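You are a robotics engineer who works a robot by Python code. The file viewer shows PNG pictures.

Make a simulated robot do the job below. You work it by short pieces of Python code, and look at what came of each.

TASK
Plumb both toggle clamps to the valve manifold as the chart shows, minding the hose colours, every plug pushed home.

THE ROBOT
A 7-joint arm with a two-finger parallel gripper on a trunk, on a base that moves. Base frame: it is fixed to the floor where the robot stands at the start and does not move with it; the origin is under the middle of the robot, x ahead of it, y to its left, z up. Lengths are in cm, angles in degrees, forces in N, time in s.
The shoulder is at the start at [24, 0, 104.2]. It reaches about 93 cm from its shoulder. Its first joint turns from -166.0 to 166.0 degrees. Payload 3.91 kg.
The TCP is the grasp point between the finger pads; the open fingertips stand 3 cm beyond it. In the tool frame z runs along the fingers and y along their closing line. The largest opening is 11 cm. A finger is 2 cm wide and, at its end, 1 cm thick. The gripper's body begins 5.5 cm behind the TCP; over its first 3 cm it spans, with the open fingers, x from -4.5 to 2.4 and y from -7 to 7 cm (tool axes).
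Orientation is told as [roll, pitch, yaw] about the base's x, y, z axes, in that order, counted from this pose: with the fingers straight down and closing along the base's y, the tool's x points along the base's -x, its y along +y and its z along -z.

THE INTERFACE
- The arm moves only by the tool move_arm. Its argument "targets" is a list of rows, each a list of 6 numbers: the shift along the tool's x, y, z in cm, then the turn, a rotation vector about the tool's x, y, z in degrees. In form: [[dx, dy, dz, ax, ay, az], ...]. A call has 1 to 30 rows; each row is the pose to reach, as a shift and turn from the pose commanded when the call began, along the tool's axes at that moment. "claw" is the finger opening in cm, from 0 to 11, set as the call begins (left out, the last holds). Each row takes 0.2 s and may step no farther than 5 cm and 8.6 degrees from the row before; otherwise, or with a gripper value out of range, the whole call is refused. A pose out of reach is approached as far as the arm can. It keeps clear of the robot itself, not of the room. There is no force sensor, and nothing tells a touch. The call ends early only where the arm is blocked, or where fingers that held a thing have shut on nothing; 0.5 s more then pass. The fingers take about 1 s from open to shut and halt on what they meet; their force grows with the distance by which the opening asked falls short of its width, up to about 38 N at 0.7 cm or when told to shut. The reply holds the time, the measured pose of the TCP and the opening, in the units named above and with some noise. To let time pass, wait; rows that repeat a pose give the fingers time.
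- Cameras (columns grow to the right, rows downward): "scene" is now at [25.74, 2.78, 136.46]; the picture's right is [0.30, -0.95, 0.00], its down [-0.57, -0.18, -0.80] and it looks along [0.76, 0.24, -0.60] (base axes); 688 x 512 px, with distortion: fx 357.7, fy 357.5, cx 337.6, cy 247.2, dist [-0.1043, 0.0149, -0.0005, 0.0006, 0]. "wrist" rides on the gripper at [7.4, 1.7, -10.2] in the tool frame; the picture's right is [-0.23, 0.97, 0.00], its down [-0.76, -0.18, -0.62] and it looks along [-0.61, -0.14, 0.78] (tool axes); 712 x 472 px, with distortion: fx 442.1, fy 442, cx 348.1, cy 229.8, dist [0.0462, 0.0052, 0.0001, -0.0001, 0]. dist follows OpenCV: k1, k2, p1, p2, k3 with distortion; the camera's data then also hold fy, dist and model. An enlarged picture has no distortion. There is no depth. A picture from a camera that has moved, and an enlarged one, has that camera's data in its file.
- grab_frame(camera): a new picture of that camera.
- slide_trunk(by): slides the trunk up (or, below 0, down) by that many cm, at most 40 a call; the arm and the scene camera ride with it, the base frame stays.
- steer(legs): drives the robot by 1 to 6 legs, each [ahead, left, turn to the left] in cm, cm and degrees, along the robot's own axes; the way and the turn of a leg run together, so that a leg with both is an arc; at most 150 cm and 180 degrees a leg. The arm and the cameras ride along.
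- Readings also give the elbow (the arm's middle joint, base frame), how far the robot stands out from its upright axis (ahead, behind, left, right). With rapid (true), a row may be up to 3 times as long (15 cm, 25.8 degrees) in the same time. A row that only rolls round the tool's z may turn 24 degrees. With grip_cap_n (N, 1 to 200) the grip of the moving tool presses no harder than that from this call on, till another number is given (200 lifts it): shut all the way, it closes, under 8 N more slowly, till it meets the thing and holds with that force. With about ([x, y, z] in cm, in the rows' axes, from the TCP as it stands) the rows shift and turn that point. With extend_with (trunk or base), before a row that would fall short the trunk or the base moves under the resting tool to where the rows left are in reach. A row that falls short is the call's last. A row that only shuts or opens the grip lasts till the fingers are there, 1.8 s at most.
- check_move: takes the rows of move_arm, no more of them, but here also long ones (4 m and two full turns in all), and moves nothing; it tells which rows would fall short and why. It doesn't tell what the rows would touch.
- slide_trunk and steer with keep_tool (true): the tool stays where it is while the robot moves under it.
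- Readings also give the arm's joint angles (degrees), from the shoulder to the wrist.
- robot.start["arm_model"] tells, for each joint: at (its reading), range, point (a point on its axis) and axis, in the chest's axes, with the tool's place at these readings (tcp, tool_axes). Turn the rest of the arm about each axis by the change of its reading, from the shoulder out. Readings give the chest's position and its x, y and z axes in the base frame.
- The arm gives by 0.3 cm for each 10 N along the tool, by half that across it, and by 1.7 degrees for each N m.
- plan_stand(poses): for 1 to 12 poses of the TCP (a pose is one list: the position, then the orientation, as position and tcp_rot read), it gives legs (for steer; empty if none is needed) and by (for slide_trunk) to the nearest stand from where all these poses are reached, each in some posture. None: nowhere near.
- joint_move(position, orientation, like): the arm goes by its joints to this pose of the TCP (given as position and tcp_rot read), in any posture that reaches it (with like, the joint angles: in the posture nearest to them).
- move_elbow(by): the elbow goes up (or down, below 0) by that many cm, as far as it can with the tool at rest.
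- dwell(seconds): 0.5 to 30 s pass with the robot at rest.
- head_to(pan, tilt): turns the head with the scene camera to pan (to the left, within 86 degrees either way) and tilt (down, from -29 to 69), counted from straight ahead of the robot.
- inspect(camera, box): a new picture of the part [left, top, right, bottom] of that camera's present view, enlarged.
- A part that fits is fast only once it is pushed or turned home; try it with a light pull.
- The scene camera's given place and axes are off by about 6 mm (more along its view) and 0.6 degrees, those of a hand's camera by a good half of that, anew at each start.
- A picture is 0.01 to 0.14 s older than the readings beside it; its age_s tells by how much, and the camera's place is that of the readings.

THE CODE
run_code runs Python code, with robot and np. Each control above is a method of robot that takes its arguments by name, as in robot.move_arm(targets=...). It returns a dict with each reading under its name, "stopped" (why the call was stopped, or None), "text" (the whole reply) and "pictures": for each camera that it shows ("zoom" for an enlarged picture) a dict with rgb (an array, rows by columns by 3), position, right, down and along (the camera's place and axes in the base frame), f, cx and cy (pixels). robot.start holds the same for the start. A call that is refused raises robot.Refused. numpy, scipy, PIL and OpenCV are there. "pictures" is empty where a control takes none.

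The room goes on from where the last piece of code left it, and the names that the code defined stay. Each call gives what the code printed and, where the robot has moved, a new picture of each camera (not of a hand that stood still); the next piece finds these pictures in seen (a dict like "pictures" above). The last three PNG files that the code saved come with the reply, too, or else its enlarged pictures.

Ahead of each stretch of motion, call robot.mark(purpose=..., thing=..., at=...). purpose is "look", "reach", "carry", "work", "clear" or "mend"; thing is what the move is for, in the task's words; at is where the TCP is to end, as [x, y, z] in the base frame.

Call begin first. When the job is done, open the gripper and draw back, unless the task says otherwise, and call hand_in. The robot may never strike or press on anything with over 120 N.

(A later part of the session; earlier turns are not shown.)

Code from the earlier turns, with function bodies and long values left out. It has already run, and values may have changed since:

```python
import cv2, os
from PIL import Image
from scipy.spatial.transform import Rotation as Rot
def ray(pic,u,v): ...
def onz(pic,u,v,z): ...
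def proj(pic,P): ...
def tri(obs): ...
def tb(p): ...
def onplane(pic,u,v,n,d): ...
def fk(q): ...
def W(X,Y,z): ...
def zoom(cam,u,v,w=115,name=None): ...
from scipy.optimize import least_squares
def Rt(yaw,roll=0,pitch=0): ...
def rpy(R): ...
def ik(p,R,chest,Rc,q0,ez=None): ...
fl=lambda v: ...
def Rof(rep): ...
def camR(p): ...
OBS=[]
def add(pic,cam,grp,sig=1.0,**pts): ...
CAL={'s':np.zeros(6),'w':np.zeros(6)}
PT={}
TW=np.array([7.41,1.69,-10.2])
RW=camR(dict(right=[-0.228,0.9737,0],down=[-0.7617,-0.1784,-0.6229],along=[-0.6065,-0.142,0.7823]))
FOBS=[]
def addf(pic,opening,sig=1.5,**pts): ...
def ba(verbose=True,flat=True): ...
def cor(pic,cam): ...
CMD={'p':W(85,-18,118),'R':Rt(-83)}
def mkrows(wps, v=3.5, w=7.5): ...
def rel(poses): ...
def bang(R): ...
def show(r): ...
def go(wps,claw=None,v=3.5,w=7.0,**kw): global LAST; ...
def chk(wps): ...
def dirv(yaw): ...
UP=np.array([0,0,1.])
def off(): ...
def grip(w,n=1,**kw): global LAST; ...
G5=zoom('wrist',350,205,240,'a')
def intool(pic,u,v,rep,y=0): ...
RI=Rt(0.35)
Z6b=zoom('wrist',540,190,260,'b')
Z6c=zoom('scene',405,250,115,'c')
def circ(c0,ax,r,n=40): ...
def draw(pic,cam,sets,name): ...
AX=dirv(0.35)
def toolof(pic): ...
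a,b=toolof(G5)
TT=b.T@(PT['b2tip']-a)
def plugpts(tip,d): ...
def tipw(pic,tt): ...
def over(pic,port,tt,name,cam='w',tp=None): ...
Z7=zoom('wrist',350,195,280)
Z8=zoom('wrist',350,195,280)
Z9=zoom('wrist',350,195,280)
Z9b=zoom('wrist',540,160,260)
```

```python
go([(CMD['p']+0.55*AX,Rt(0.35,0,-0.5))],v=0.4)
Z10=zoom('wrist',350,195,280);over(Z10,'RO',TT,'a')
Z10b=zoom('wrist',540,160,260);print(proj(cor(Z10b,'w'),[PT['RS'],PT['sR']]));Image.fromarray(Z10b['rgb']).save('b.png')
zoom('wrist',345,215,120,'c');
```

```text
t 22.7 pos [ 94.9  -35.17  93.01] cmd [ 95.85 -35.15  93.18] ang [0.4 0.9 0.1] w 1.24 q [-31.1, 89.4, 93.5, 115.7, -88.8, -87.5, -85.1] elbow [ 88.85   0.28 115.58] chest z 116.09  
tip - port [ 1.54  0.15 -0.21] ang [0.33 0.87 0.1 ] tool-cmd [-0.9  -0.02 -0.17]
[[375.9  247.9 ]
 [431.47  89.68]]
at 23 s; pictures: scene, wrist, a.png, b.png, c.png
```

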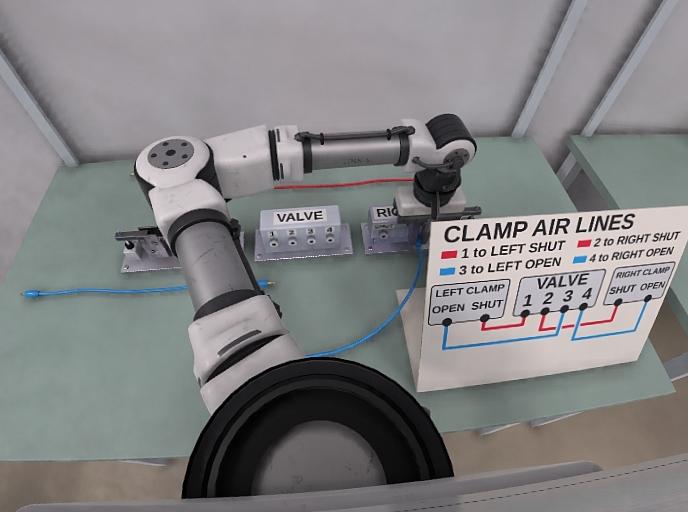

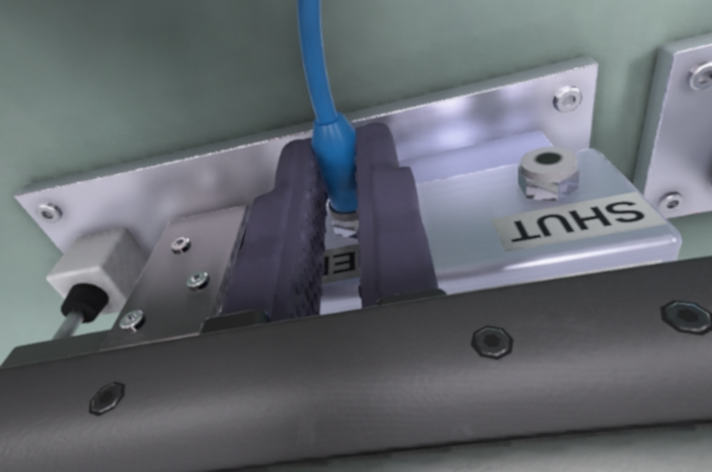

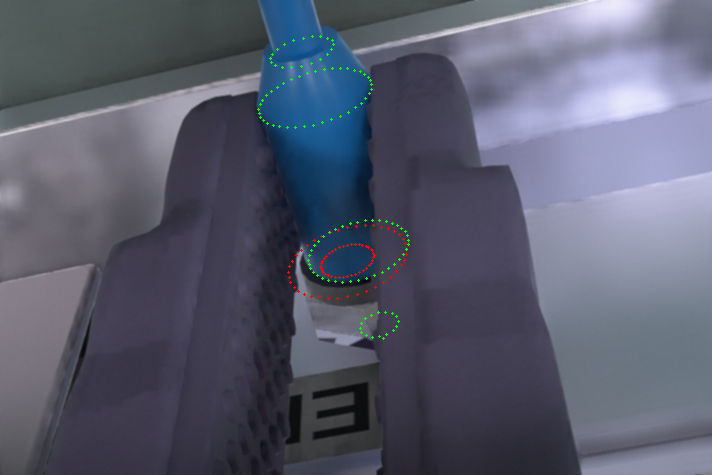

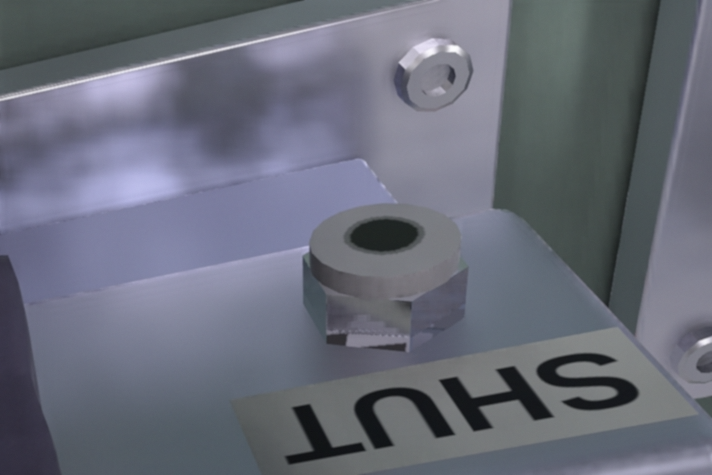

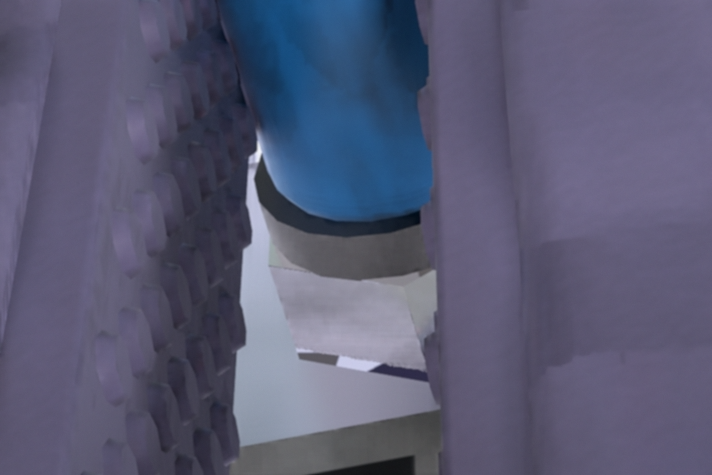

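```python
robot.mark(purpose='work', thing='light pull on the plug in RIGHT OPEN', at=fl(CMD['p']-1.25*AX))
go([(CMD['p']-1.25*AX,RI)],v=0.7)
Z11=zoom('wrist',350,195,280);over(Z11,'RO',TT,'a')
Z11b=zoom('wrist',540,160,260);print(proj(cor(Z11b,'w'),[PT['RS'],PT['sR']]));Image.fromarray(Z11b['rgb']).save('b.png')
zoom('wrist',345,215,120,'c');
```

```text
t 23.6 pos [ 94.84 -35.17  92.97] cmd [ 94.6  -35.16  93.18] ang [ 0.1 -0.3  0.2] w 1.24 q [-31.4, 89.4, 93.4, 117.0, -87.5, -87.3, -86.3] elbow [ 88.77   0.33 115.6 ] chest z 116.05  
tip - port [ 1.64  0.23 -0.22] ang [ 0.2  -0.29  0.3 ] tool-cmd [ 0.39  0.06 -0.24]
[[371.3  246.44]
 [428.87  82.43]]
at 24 s; pictures: scene, wrist, a.png, b.png, c.png
```

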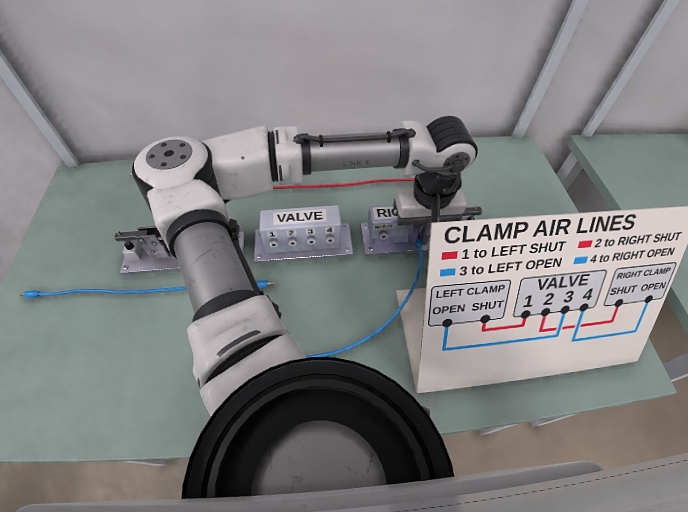

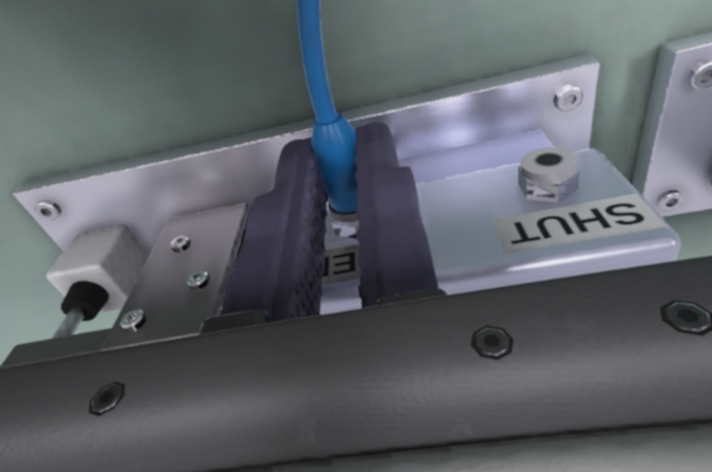

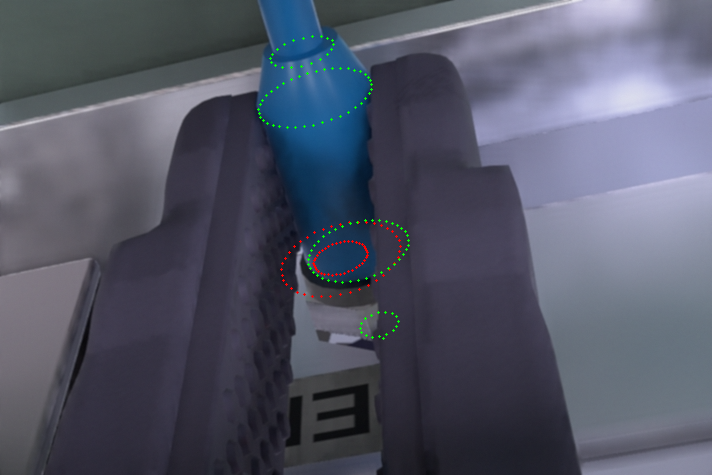

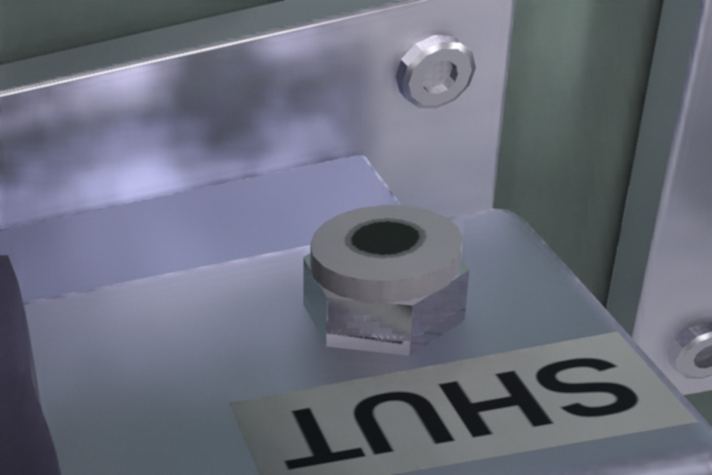

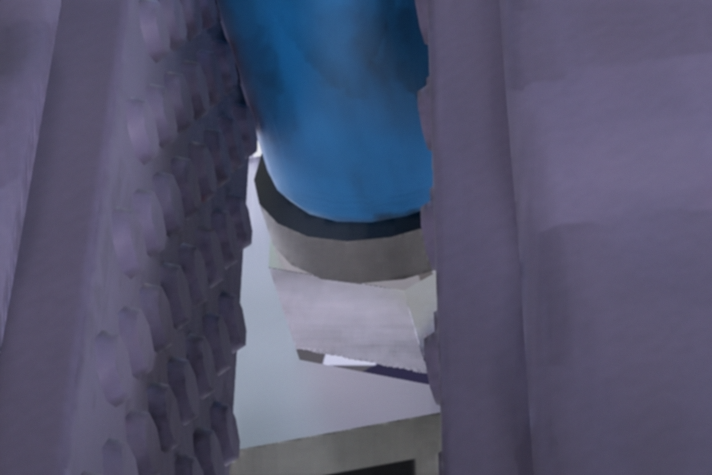

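```python
robot.mark(purpose='clear', thing='blue hose plug in RIGHT OPEN', at=fl(W(94.2,-35.16,97)))
grip(3.2)
go([(W(94.4,-35.16,96.5),RI)])
robot.mark(purpose='reach', thing='free plug of the blue hose', at=fl(W(80,5,101)))
go([(W(91,-20,100),Rt(12)),(W(80,4,101),Rt(85))])
Z12=zoom('scene',405,245,115,'a')
```

```text
t 24.4 pos [ 94.62 -35.07  93.16] cmd [ 94.6  -35.16  93.18] ang [0.3 0.1 0.2] w 3.24 q [-31.5, 89.3, 93.3, 117.3, -87.9, -87.5, -86.5] elbow [ 88.81   0.71 115.48] chest z 116.03  
t 25.3 pos [ 94.39 -35.1   96.54] cmd [ 94.4  -35.16  96.5 ] ang [0.3 0.1 0.2] w 3.24 q [-31.6, 91.1, 89.8, 117.7, -91.2, -89.8, -86.6] elbow [ 88.72   0.52 117.12] chest z 116.3  
t 29.3 pos [ 79.99   3.9  101.03] cmd [ 80.   4. 101.] ang [-0.2  0.1 85. ] w 3.24 q [-109.3, 92.2, 80.2, 140.4, -99.0, -94.3, -117.0] elbow [ 47.6   20.15 118.01] chest z 116.06
at 29 s; pictures: scene, wrist, a.png
```

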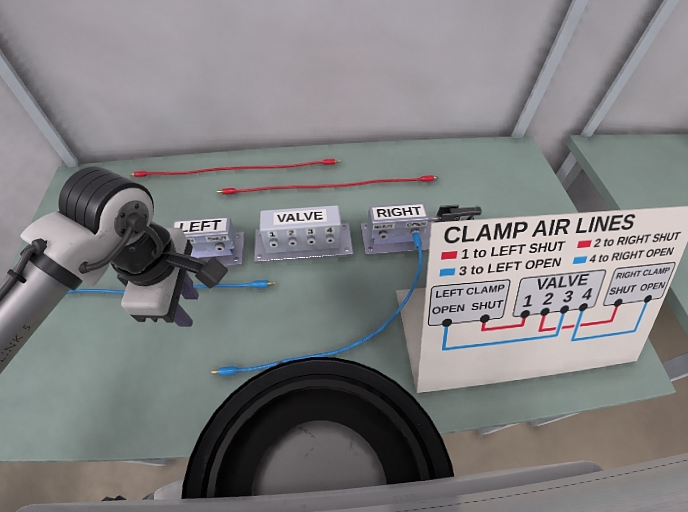

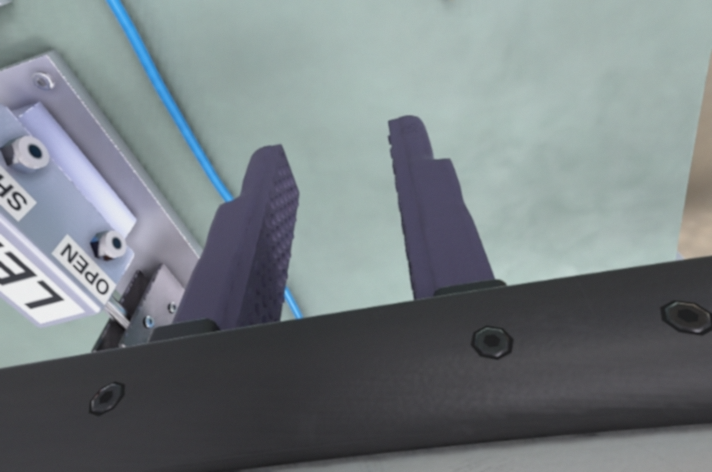

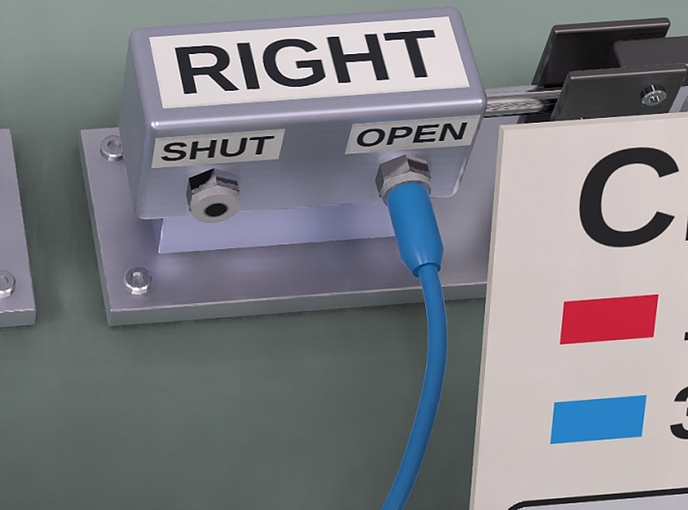

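```python
s12=seen['scene'];w12=seen['wrist']
Z12a=zoom('scene',230,365,115,'a');Z12b=zoom('wrist',100,160,340,'b');Z12c=zoom('scene',255,262,115,'c')
```

```text
at 29 s; pictures: a.png, b.png, c.png
```

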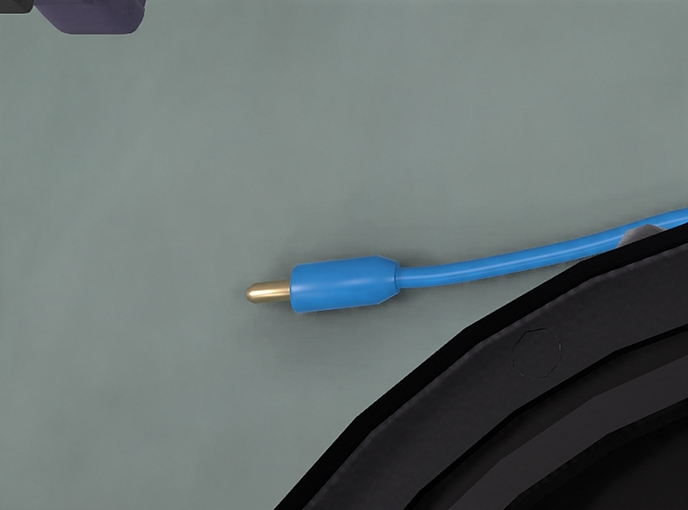

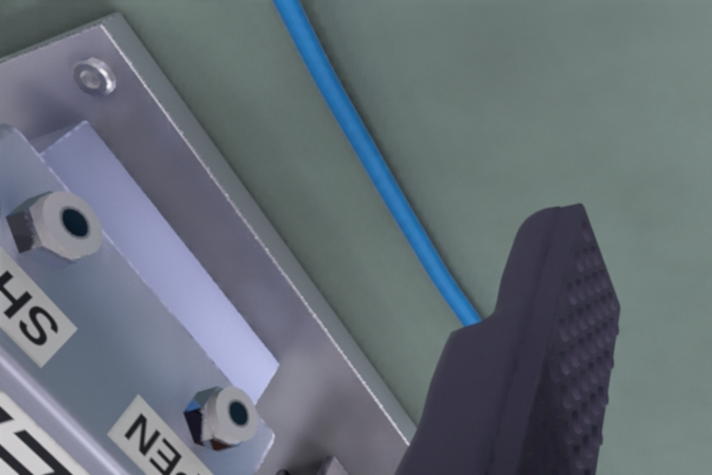

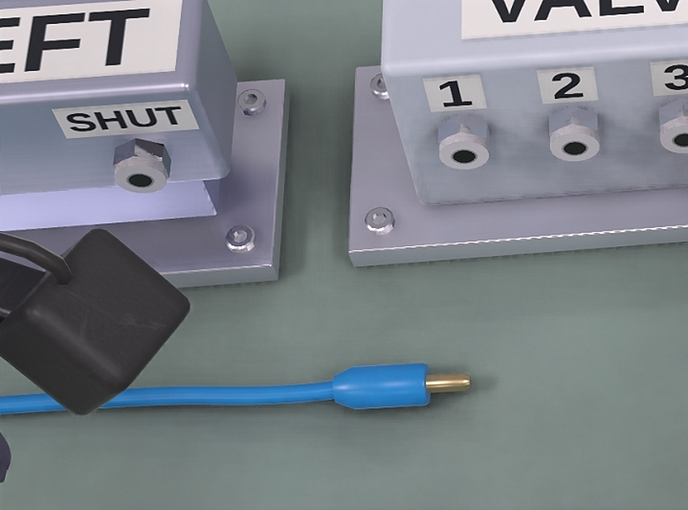

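```python
import inspect as _i
# per-picture pose noise is about 0.1 cm: loosen that prior
add(Z12b,'w',12,1.5,LS=(75,222),LO=(238,414),sL=(91,77),Lfr=(102,23))
add(Z12c,'s',12,1.5,LS=(140,180),P1=(464,156),P2=(575,148),P3=(686,140),sL=(239,236),sVl=(378,217),Lfr=(277,265),Vfl=(348,251),b1tip=(471,382))
add(Z9b,'w',9,1.5,RS=(384,269),sR=(439,109),Rfl=(513,15))
add(Z11b,'w',11,1.5,RS=(385,237),sR=(439,76))
def ba(verbose=True):
    from collections import Counter
    cnt=Counter(o['n'] for o in OBS);names=[n for n in cnt if cnt[n]>1];obs=[o for o in OBS if cnt[o['n']]>1]
    gs=sorted({o['g'] for o in obs});fn=['f','n']
    P0=[]
    for n in names:
        A=np.zeros((3,3));b=np.zeros(3)
        for o in obs:
            if o['n']==n:
                w=o['R']@np.r_[o['xy'],1];w/=np.linalg.norm(w);M=np.eye(3)-np.outer(w,w);A+=M;b+=M@o['o']
        P0.append(np.linalg.solve(A,b))
    x0=np.r_[np.zeros(12+6*len(gs)),np.ravel(P0),np.tile([0,0,3.],len(fn))]
    ni=np.array([names.index(o['n']) for o in obs]);gi=np.array([gs.index(o['g']) for o in obs]);ci=np.array([o['cam']=='w' for o in obs],int)
    O=np.array([o['o'] for o in obs]);RR=np.array([o['R'] for o in obs]);XY=np.array([o['xy'] for o in obs]);S=np.array([o['s'] for o in obs])
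    k=12+6*len(gs);k2=k+3*len(names)
    def f(x):
        C=x[:12].reshape(2,6);G=x[12:k].reshape(-1,6);P=x[k:k2].reshape(-1,3);F=x[k2:].reshape(-1,3)
        d=C[ci]+G[gi]
        q=np.einsum('nji,nj->ni',RR,P[ni]-O)-d[:,:3]
        q=Rot.from_rotvec(-np.radians(d[:,3:])).apply(q)
        e=[((q[:,:2]/q[:,2:]-XY)/S[:,None]).ravel(),C[0]/[.4,.4,.7,.45,.45,.45],C[1]/[.22,.22,.45,.25,.25,.25],(G/[.09,.09,.08,.07,.07,.07]).ravel()]
        for fo in FOBS:
            Fp=F[fn.index(fo['n'])];p=np.array([Fp[0],fo['side']*(fo['op']/2+Fp[1]),Fp[2]])
            q=Rot.from_rotvec(-np.radians(C[1,3:])).apply(RW.T@(p-TW)-C[1,:3]);e.append((q[:2]/q[2]-fo['xy'])/fo['s'])
        for grp in (['P1','P2','P3','P4'],['LO','LS','RS','RO'],['Vfl','Vfr','Lfr','Rfl'],['sV','sR','sRb','sL','sVl']):
            z=np.array([P[names.index(n),2] for n in grp if n in names]);e.append((z-z.mean())/.02)
        return np.concatenate(e)
    s=least_squares(f,x0,loss='soft_l1',f_scale=2)
    CAL['s']=s.x[:6];CAL['w']=s.x[6:12]
    res=np.linalg.norm(s.fun[:2*len(obs)].reshape(-1,2),axis=1)
    for i,n in enumerate(names): PT[n]=s.x[k+3*i:k+3*i+3]
    print('cal s',CAL['s'],'w',CAL['w'],'rms',np.sqrt((res**2).mean()),'fingers',s.x[k2:])
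    print('big',[(o['n'],o['g'],round(float(x),1)) for o,x in zip(obs,res) if x>2.5])
    for i,n in enumerate(names):
        if verbose is True or n in verbose: print(n,tb(PT[n]))
    return dict(zip(gs,s.x[12:k].reshape(-1,6)))
G=ba();print(G)
def plug_on(pic,cam,tip,back,z=None):
    z=PT['b2tip'][2] if z is None else z
    c=cor(pic,cam);t=onz(c,*tip,z);b=onz(c,*back,z);d=tb(t-b);y=np.degrees(np.arctan2(d[1],d[0]))
    print('tip',tb(t),'back',tb(b),'len',np.linalg.norm(d),'yaw',y);return t,y
t,y=plug_on(Z12a,'s',(246,294),(398,277))
plug_on(Z12c,'s',(471,382),(333,389))
g=t-3.0*dirv(y)+2.75*UP;print(tb(g))
chk([(g+4*UP,Rt(y)),(g,Rt(y))])
```

```text
cal s [ 0.19 -0.73 -0.57  0.09  0.11 -0.42] w [ 0.28 -0.13  0.7  -0.02 -0.09  0.07] rms 0.78213347972619 fingers [-0.88  0.07  3.09  1.03  0.1   3.18]
big []
LO [96.06  9.2  90.3 ]
LS [96.05  2.76 90.3 ]
P1 [96.19 -7.6  90.21]
P2 [ 96.22 -11.22  90.21]
b1tip [90.41 -7.22 85.49]
Vfl [95.67 -3.05 85.72]
Lfr [95.37 -0.55 85.72]
P3 [ 96.23 -14.83  90.21]
r1b [123.35 -23.04  85.51]
P4 [ 96.24 -18.41  90.21]
RS [ 96.2  -28.79  90.3 ]
RO [ 96.26 -35.21  90.3 ]
Vfr [ 95.76 -22.97  85.73]
Rfl [ 95.5  -25.54  85.72]
sV [ 96.82 -21.89  86.07]
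sR [ 96.54 -26.6   86.07]
sRb [102.33 -26.53  86.07]
b2tip [ 85.19 -23.95  85.48]
foot [ 87.12 -30.42  84.96]
ctl [ 82.87 -30.33 111.6 ]
r2b [116.19 -46.26  85.01]
sL [96.4   0.55 86.07]
{'s0': array([-0.01, -0.02, -0.01,  0.01, -0.01,  0.  ]), 's1': array([-0.01, -0.03,  0.  ,  0.04, -0.  ,  0.01]), 's12': array([-0.01, -0.  ,  0.01, -0.  , -0.01, -0.01]), 's2': array([ 0.01,  0.  , -0.  , -0.01,  0.01, -0.01]), 's3': array([ 0.01, -0.01, -0.01, -0.01, -0.  ,  0.01]), 's4': array([ 0.01,  0.02, -0.  , -0.01,  0.01,  0.  ]), 's6': array([ 0.01,  0.01,  0.01, -0.01,  0.01, -0.  ]), 'w11': array([-0.06,  0.06,  0.01, -0.  , -0.01, -0.  ]), 'w12': array([-0.03,  0.  , -0.03,  0.01, -0.01, -0.01]), 'w2': array([ 0.  ,  0.01,  0.03, -0.04, -0.01,  0.01]), 'w3': array([-0.02, -0.02, -0.03,  0.02, -0.  ,  0.01]), 'w4': array([-0.07, -0.06,  0.11,  0.  , -0.02, -0.01]), 'w6': array([ 0.11, -0.04, -0.04,  0.01,  0.02, -0.01]), 'w9': array([-0.01,  0.03,  0.  , -0.01,  0.  ,  0.01])}
tip [74.08  3.67 85.48] back [74.18 -0.81 85.48] len 4.488604355390857 yaw 91.31802729198075
tip [90.41 -7.24 85.48] back [90.54 -2.73 85.48] len 4.512870840454032 yaw -91.63790093124898
[74.15  0.67 88.23]
would fall short: row 1, 2 (row 1: joint 4 at its end (1 is at the shoulder); short by 5.5 cm and 3.0 degrees; the last pose is in reach with the trunk moved by -25.0 cm; with extend_with the robot looks for a place from which the rows are in reach)
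at 29 s; pictures: scene, wrist
```

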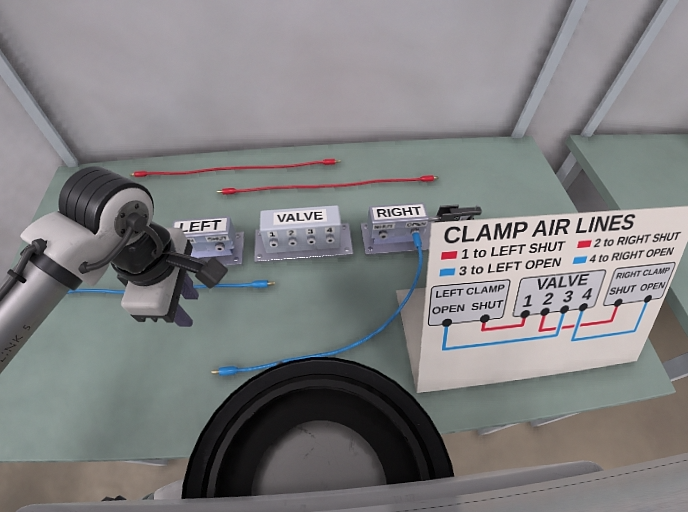

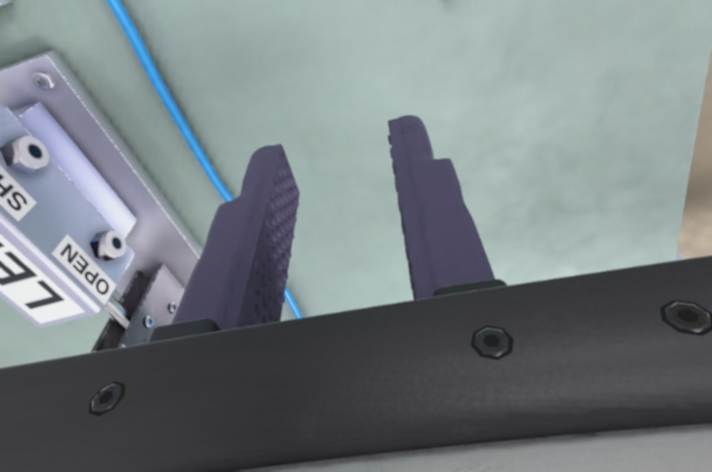

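```python
robot.mark(purpose='reach', thing='free plug of the blue hose', at=fl(g))
def sync(r):
    global LAST
    LAST=r
    a,b=toolof(robot.grab_frame(camera='wrist')['pictures']['wrist'])
    CMD['p']=(a+np.array(r['position']))/2;CMD['R']=Rot.from_matrix([b,Rof(r)]).mean().as_matrix();show(r)
    print('shoulder',tb(np.array(r['chest position'])+10*np.array(r['chest axes'][0])))
sync(robot.steer(legs=[[-7.5,0,0]]))
go([(g+4*UP,Rt(y))])
w13=robot.grab_frame(camera='wrist')['pictures']['wrist']
Z13=zoom('wrist',345,115,240);draw(Z13,'w',[(plugpts(t+.04*dirv(y),dirv(y)),(0,255,0))],'a')
```

```text
t 30.9 pos [ 72.58   3.91 101.14] cmd [ 72.6    3.88 101.1 ] ang [-0.1  0.1 85. ] w 3.24 q [-109.2, 92.2, 80.2, 140.3, -99.0, -94.4, -117.0] elbow [ 40.39  19.81 118.14] chest z 116.14  
shoulder [ 48.67 -15.11 116.14]
t 32.0 pos [74.05  0.72 92.28] cmd [74.15  0.67 92.23] ang [ 0.2  0.  91.4] w 3.24 q [-103.4, 87.2, 95.8, 141.7, -83.8, -88.8, -130.2] elbow [ 44.23  20.77 114.14] chest z 116.19
at 32 s; pictures: scene, wrist, a.png
```

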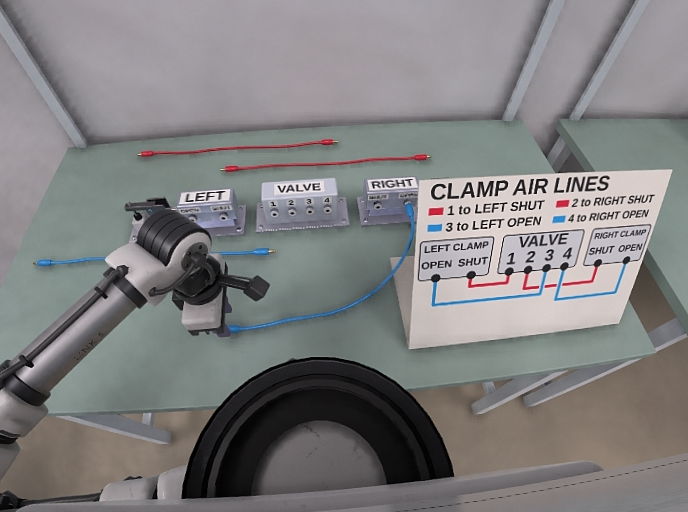

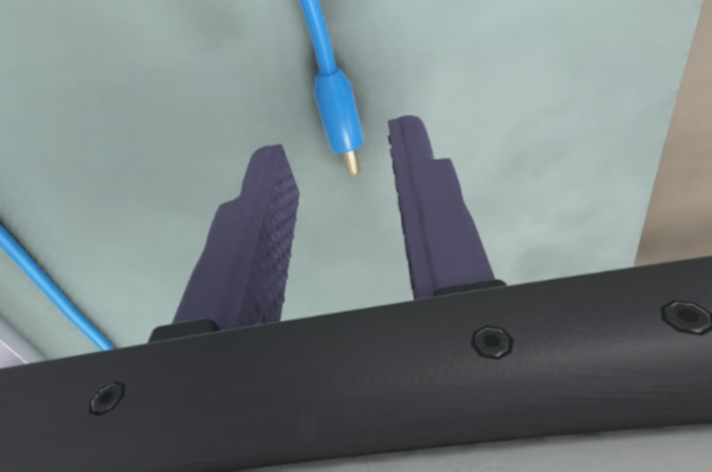

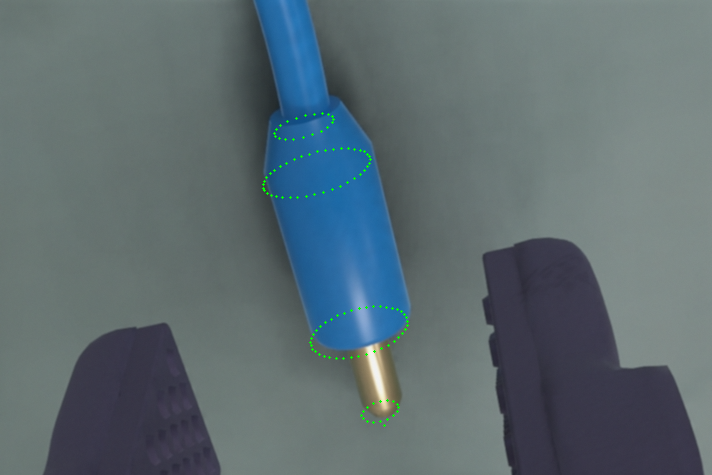

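```python
g2=g-0.1*dirv(y);g2[2]=88.26
go([(g2,Rt(y))],v=2)
G14=zoom('wrist',350,195,280);print(tb(toolof(G14)[0]))
draw(G14,'w',[(plugpts(tipw(G14,TT),dirv(y)),(0,255,0))],'a')
grip(0)
Z14=zoom('wrist',350,195,280);print(tb(toolof(Z14)[0]))
draw(Z14,'w',[(plugpts(tipw(Z14,TT),dirv(y)),(0,255,0))],'b')
draw(Z7,'w',[(plugpts(tipw(Z7,TT),AX),(0,255,0))],'c')
```

```text
t 33.1 pos [74.07  0.82 88.13] cmd [74.15  0.57 88.26] ang [ 0.2  0.1 91.3] w 3.24 q [-103.4, 84.3, 102.8, 140.6, -76.6, -86.5, -129.9] elbow [ 43.8   20.59 111.7 ] chest z 116.19  
[73.92  0.64 88.01]
t 34.1 pos [74.09  0.82 88.14] cmd [74.15  0.57 88.26] ang [ 0.2  0.1 91.3] w 1.22 q [-103.4, 84.3, 102.8, 140.6, -76.6, -86.5, -129.9] elbow [ 44.09  20.73 111.78] chest z 116.19  
[73.95  0.65 88.02]
at 34 s; pictures: scene, wrist, a.png, b.png, c.png
```

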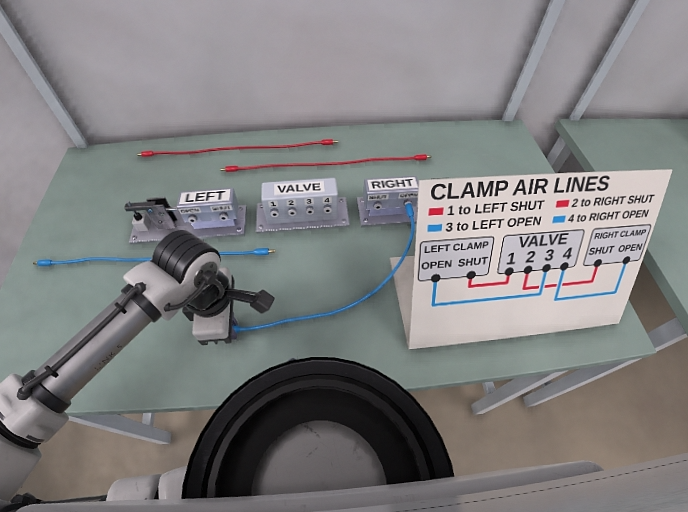

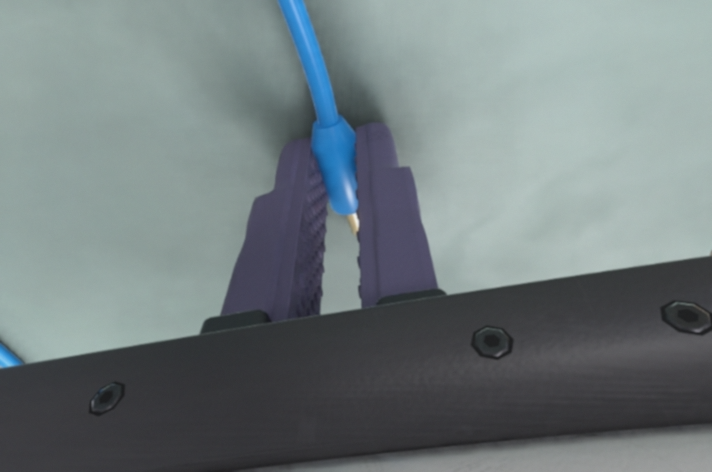

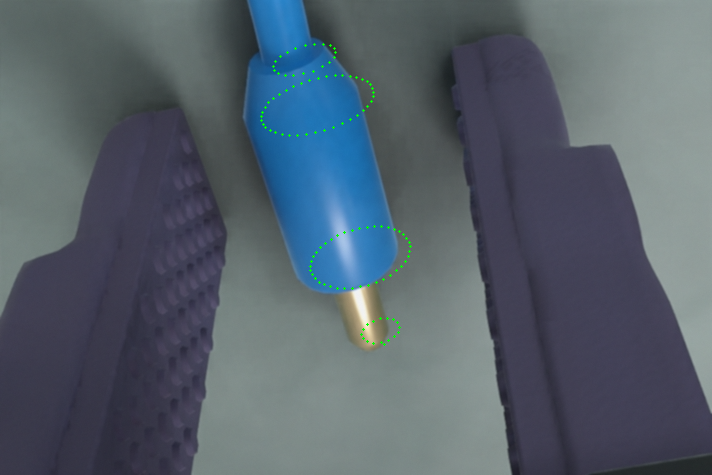

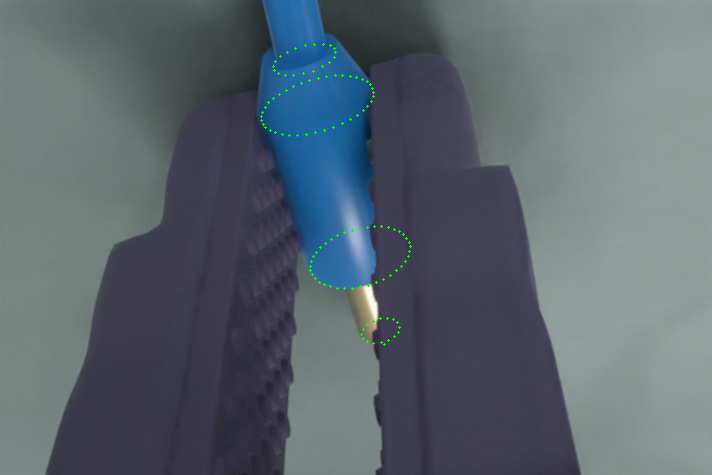

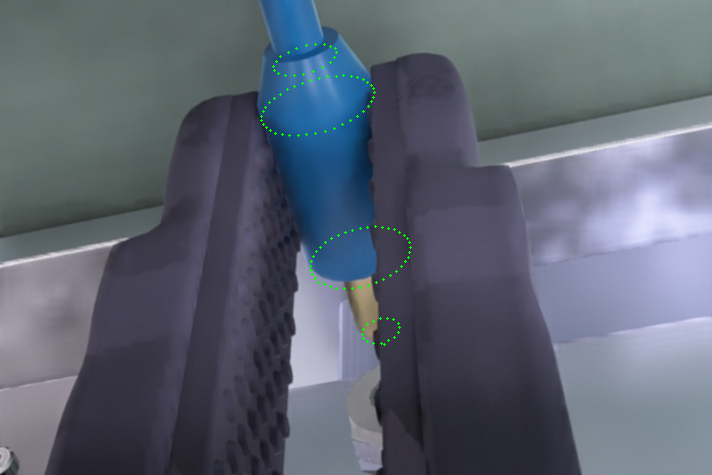

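```python
def hole(pic,cam,name,rad=28):
    u,v=proj(cor(pic,cam),PT[name]);im=cv2.GaussianBlur(pic['rgb'].astype(np.float32).mean(2),(0,0),1.0)
    H,Wd=im.shape;yy,xx=np.mgrid[:H,:Wd];near=(xx-u)**2+(yy-v)**2<rad**2
    if not near.any(): return None
    sm=cv2.GaussianBlur(im,(0,0),4);i=np.argmin(np.where(near,sm,999));v0,u0=divmod(i,Wd)
    rr=pic['f']*0.75/np.linalg.norm(PT[name]-pic['position'])
    loc=(xx-u0)**2+(yy-v0)**2<rr**2
    thr=sm[v0,u0]+0.35*(np.percentile(im[loc],65)-sm[v0,u0])
    n,lab=cv2.connectedComponents((im<thr).astype(np.uint8));m=lab==lab[v0,u0]
    return float(xx[m].mean()),float(yy[m].mean()),int(m.sum())
def pnp(obs):
    # obs: (pic,name,u,v) from one resting pose -> corrected tool pose
    p0,Rr=toolof(obs[0][0]);rs=[(ray(cor(p,'w'),u,v),PT[n]) for p,n,u,v in obs]
    def f(x):
        Rd=Rot.from_rotvec(np.radians(x[3:])).as_matrix();e=[x[:3]/0.13,x[3:]/0.08]
        for (o,w),P in rs:
            o2=p0+x[:3]+Rd@(o-p0);d=P-o2;e.append(np.cross(Rd@w,d)/0.02)
        return np.concatenate(e)
    s=least_squares(f,np.zeros(6));print('pnp shift',tb(s.x[:3]),s.x[3:],'res',np.round(np.linalg.norm(s.fun[6:].reshape(-1,3),axis=1)*.02,3).tolist())
    return p0+s.x[:3],Rot.from_rotvec(np.radians(s.x[3:])).as_matrix()@Rr
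a,b=pnp([(Z11b,'RS',385,237),(Z11b,'sR',439,76)]);print('seated port in tool',b.T@(PT['RO']-a))
a,b=pnp([(Z6b,'RS',372.5,335.5),(Z6b,'sR',426,161),(Z6b,'Rfl',494,78),(Z6b,'Vfr',675,59)]);print('pre port in tool',b.T@(PT['RO']-a))
TT=np.array([-2.88,0,2.68])
pre=PT['P4']-RI@TT-1.0*AX
robot.mark(purpose='carry', thing='blue hose plug to valve port 4', at=fl(pre))
go([(W(75.3,0.3,91.5),Rt(86)),(W(84.5,-10,94),Rt(42)),(pre,RI)])
Z15=zoom('wrist',350,195,280);over(Z15,'P4',TT,'a')
Z15b=zoom('wrist',560,200,300,'b');Z15c=zoom('wrist',230,210,240,'c')
for n in ('P3','P2','P1'): print(n,hole(Z15b,'w',n),proj(cor(Z15b,'w'),PT[n]))
```

```text
pnp shift [ 0.03 -0.07  0.04] [-0.    0.01  0.  ] res [0.008, 0.007]
seated port in tool [-1.23 -0.05  2.68]
pnp shift [-0.03  0.12  0.01] [-0.    0.01  0.01] res [0.005, 0.004, 0.014, 0.014]
pre port in tool [-4.06 -0.02  2.95]
t 37.8 pos [ 92.21 -18.34  92.94] cmd [ 92.36 -18.44  92.89] ang [ 0.  -0.1  0.1] w 1.22 q [-54.5, 87.6, 92.5, 116.6, -86.6, -88.8, -62.6] elbow [ 72.32  12.12 114.25] chest z 116.17  
tip - port [-1.02  0.14  0.08] ang [ 0.05 -0.02  0.13] tool-cmd [-0.02  0.15  0.07]
P3 (132.67569856054192, 334.0728196443692, 1181) [128.41 332.31]
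P2 (382.1916537867079, 288.6986089644513, 1294) [377.12 288.24]
P1 (649.1403385049365, 240.74612129760226, 1418) [643.12 240.79]
at 38 s; pictures: scene, wrist, a.png, b.png, c.png
```

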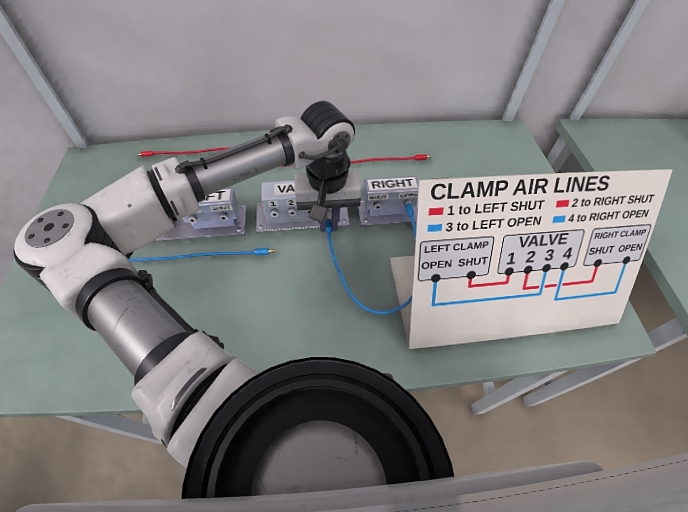

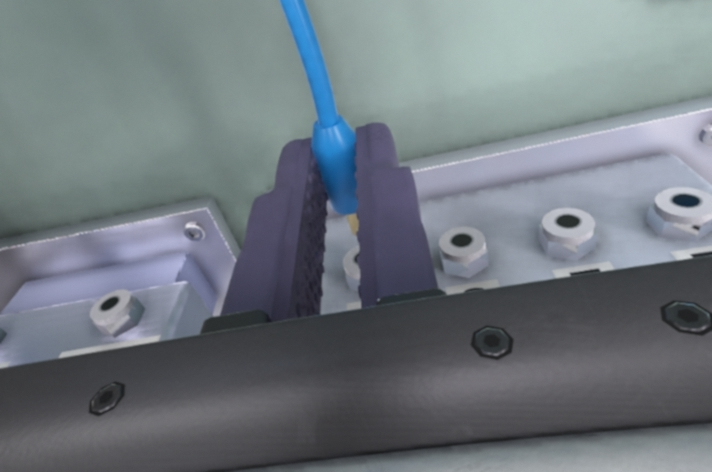

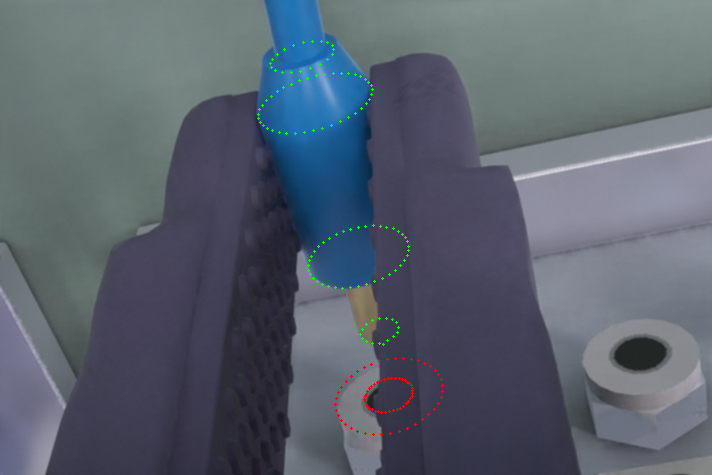

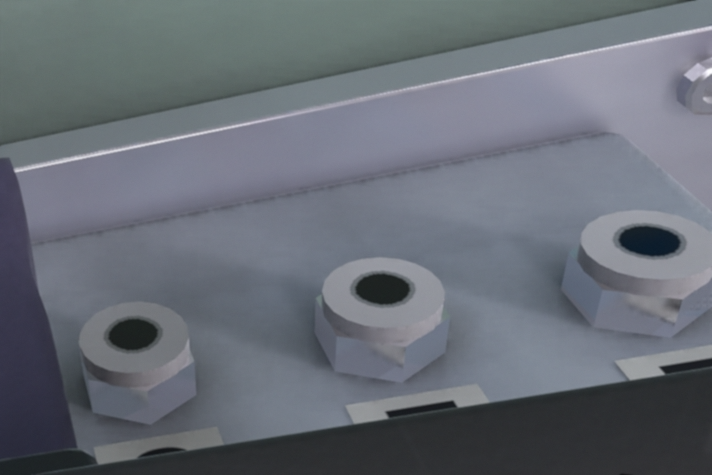

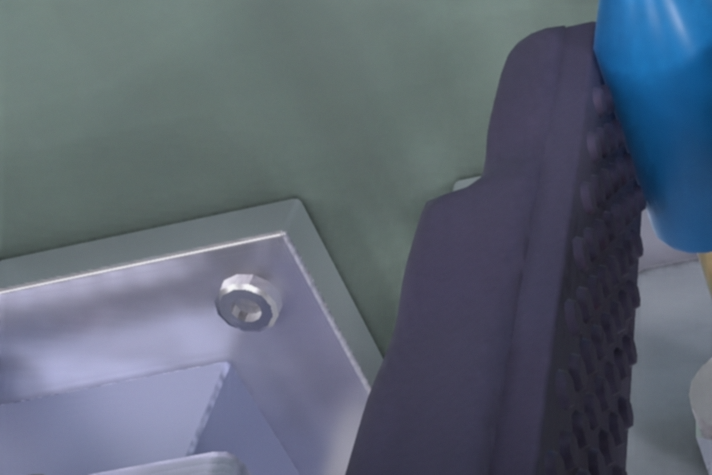

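```python
Z15d=zoom('wrist',120,280,240);h=hole(Z15d,'w','RS');print(h)
ob=[(Z15b,n,*hole(Z15b,'w',n)[:2]) for n in ('P1','P2','P3')]+[(Z15d,'RS',*h[:2]),(Z15c,'sR',246,310),(Z15c,'Rfl',285,234)]
for p,n,u,v in ob: add(p,'w',15,1.2,**{n:(u,v)})
ba(['P1','P2','P3','P4','RS','RO','LS','LO','b2tip'])
a,b=pnp([(Z11b,'RS',385,237),(Z11b,'sR',439,76)]);print('seated port in tool',b.T@(PT['RO']-a))
a,b=pnp(ob);print('port in tool',b.T@(PT['P4']-a),bang(b),'tool-cmd',tb(a-CMD['p']))
over(Z15,'P4',TT,'a')
```

```text
(318.7675304878049, 307.561737804878, 1312)
cal s [ 0.16 -0.67 -0.6   0.14  0.12 -0.5 ] w [ 0.27 -0.11  0.71  0.   -0.04  0.11] rms 0.7935457463748297 fingers [-0.89  0.07  3.1   1.01  0.1   3.18]
big [('Vfr', 'w2', 2.6)]
LO [96.01  9.2  90.32]
LS [96.    2.77 90.32]
P1 [96.17 -7.58 90.22]
P2 [ 96.2  -11.2   90.22]
P3 [ 96.23 -14.81  90.22]
P4 [ 96.24 -18.4   90.22]
RS [ 96.22 -28.78  90.33]
RO [ 96.27 -35.2   90.33]
b2tip [ 85.21 -23.96  85.48]
pnp shift [ 0.04 -0.06  0.04] [0. 0. 0.] res [0.006, 0.005]
seated port in tool [-1.23 -0.06  2.66]
pnp shift [-0.04 -0.03 -0.03] [ 0.02  0.03 -0.04] res [0.004, 0.006, 0.003, 0.008, 0.006, 0.016]
port in tool [-3.95 -0.09  2.71] [ 0.08 -0.    0.09] tool-cmd [-0.06  0.12  0.04]
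tip - port [-1.03  0.12  0.06] ang [ 0.05 -0.02  0.13] tool-cmd [-0.02  0.15  0.07]
at 38 s; pictures: a.png
```

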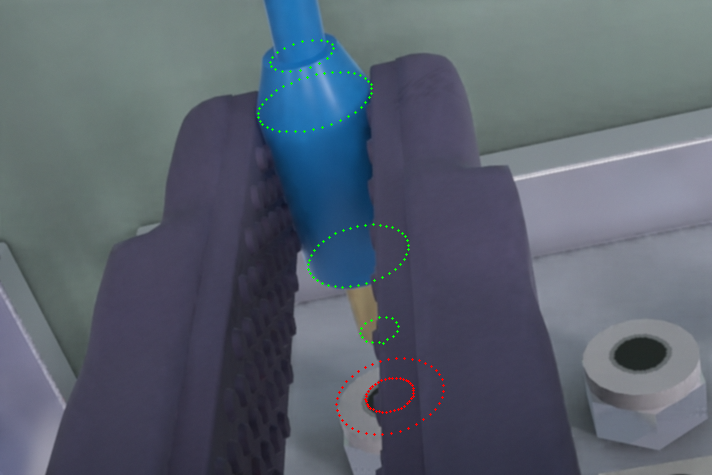

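```python
def insert(port,a,b,seat,thing,press=0.9):
    d=PT[port]-(a+b@np.array(seat));L=d@AX;lat=d-L*AX;p0=CMD['p'].copy();home=p0+d
    print('travel',L,'lateral',tb(lat))
    robot.mark(purpose='work', thing=thing, at=fl(home))
    o0=a-p0
    go([(p0+lat+(L-1.8)*AX,RI),(p0+lat+(L-0.8)*AX,RI)],v=0.6)
    z=zoom('wrist',350,195,280,'a');lag=-((toolof(z)[0]+np.array(LAST['position']))/2-CMD['p']-o0)@AX;print('lag',lag)
    if lag>0.5: print('NOT ENTERING');return home,False
    go([(home+press*AX,Rt(0.35,0,-0.5))],v=0.5)
    zoom('wrist',345,215,120,'b');print('tool-home',tb(toolof(robot.grab_frame(camera='wrist')['pictures']['wrist'])[0]-home-o0))
    return home,True
home,ok=insert('P4',a,b,[-1.28,-0.04,2.62],'push blue hose plug home in valve port 4')
```

```text
travel 2.665785582149667 lateral [ 0.   -0.06 -0.09]
t 39.1 pos [ 93.91 -18.46  92.87] cmd [ 94.22 -18.49  92.8 ] ang [ 0.  -0.1  0.1] w 1.23 q [-52.7, 87.9, 92.8, 112.8, -87.0, -88.4, -60.7] elbow [ 73.21  11.19 114.67] chest z 116.2  
lag 0.1651682780605552
!! clock: 40.0
position: [95.06, 17.16, 92.97]
tcp_rot: [0.2, 1.2, 21.3]
gripper_width: 1.23
joint angles: [-51.3, 87.7, 92.6, 109.9, -87.9, -89.2, -59.1]
elbow: [65.23, 36.46, 114.35]
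joints allow a turn about the tool's z of: [230.0, -110.0]
trunk travel left (down, up): [-67.7, 0.6]
robot x, y, heading: [28.0, -5.06, 20.9]
stands out: [75.8, 34.0, 34.0, 34.0]
chest position: [41.17, -0.06, 116.18]
chest axes: [[0.9346, 0.3556, 0.0023], [-0.3556, 0.9346, -0.0002], [-0.0022, -0.0006, 1.0]]
head pan, tilt: [-5.0, 56.0]
t 40.0 pos [ 94.83 -18.38  92.97] cmd [ 95.92 -18.47  92.8 ] ang [0.2 1.2 0.1] w 1.23 q [-51.3, 87.7, 92.6, 109.9, -87.9, -89.2, -59.1] elbow [ 74.    10.4  114.35] chest z 116.18  
Traceback (most recent call last):
  File "code33", line 13, in <module>
    home,ok=insert('P4',a,b,[-1.28,-0.04,2.62],'push blue hose plug home in valve port 4')
            ~~~~~~^^^^^^^^^^^^^^^^^^^^^^^^^^^^^^^^^^^^^^^^^^^^^^^^^^^^^^^^^^^^^^^^^^^^^^^^
  File "code33", line 10, in insert
    go([(home+press*AX,Rt(0.35,0,-0.5))],v=0.5)
    ~~^^^^^^^^^^^^^^^^^^^^^^^^^^^^^^^^^^^^^^^^^
  File "code14", line 36, in go
    print('!!',LAST['text']);show(LAST);raise RuntimeError('short')
                                        ^^^^^^^^^^^^^^^^^^^^^^^^^^^
RuntimeError: short
at 40 s; pictures: scene, wrist, a.png
```

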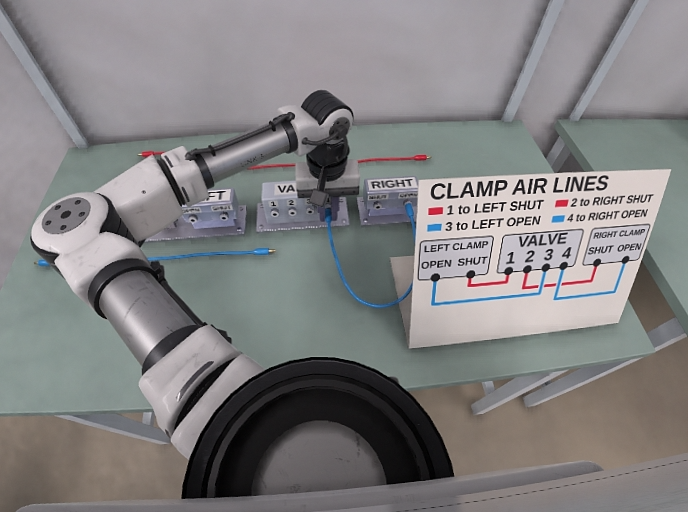

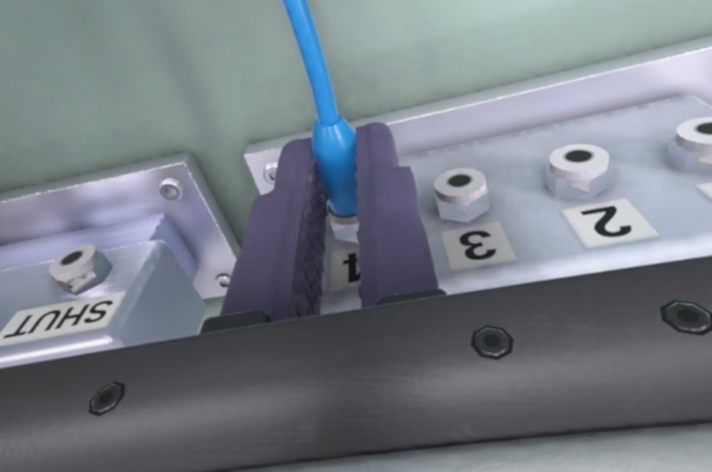

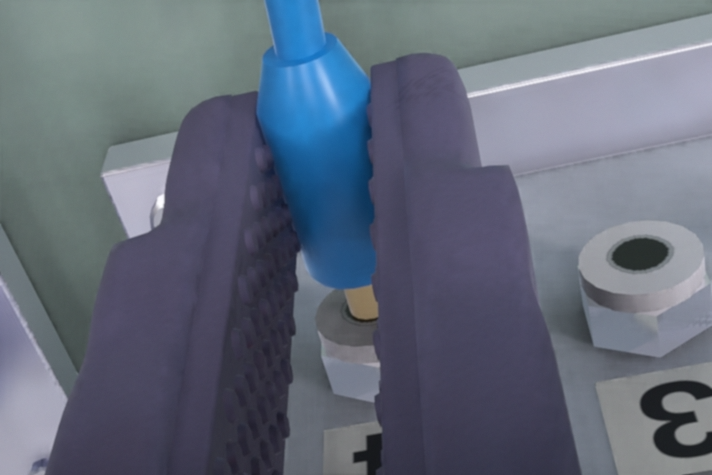

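```python
def go(wps,claw=None,v=3.5,w=7.0,tol=1.4,**kw):
    global LAST
    out=mkrows(wps,v,w)
    while out:
        part,out=out[:30],out[30:]
        if claw is not None: kw['claw']=claw
        LAST=robot.move_arm(targets=rel(part),**kw)
        CMD['p'],CMD['R']=part[-1]
        if LAST['stopped'] or np.linalg.norm(np.array(LAST['position'])-CMD['p'])>tol:
            print('!!',LAST['text']);show(LAST);raise RuntimeError('short')
    show(LAST);return LAST
zoom('wrist',345,215,120,'a')
Z16b=zoom('wrist',560,170,300);Z16d=zoom('wrist',120,240,240,'b')
ob=[(Z16b,n,*hole(Z16b,'w',n)[:2]) for n in ('P2','P3')]+[(Z16d,'RS',*hole(Z16d,'w','RS',18)[:2])]
a,b=pnp(ob);print('port in tool',b.T@(PT['P4']-a),bang(b),'tool-cmd',tb(a-CMD['p']))
```

```text
pnp shift [ 0.   -0.08  0.02] [-0.   -0.   -0.01] res [0.003, 0.002, 0.002]
port in tool [-1.35  0.03  2.66] [ 0.22  1.19 -0.03] tool-cmd [-0.98  0.04  0.11]
at 40 s; pictures: a.png, b.png
```

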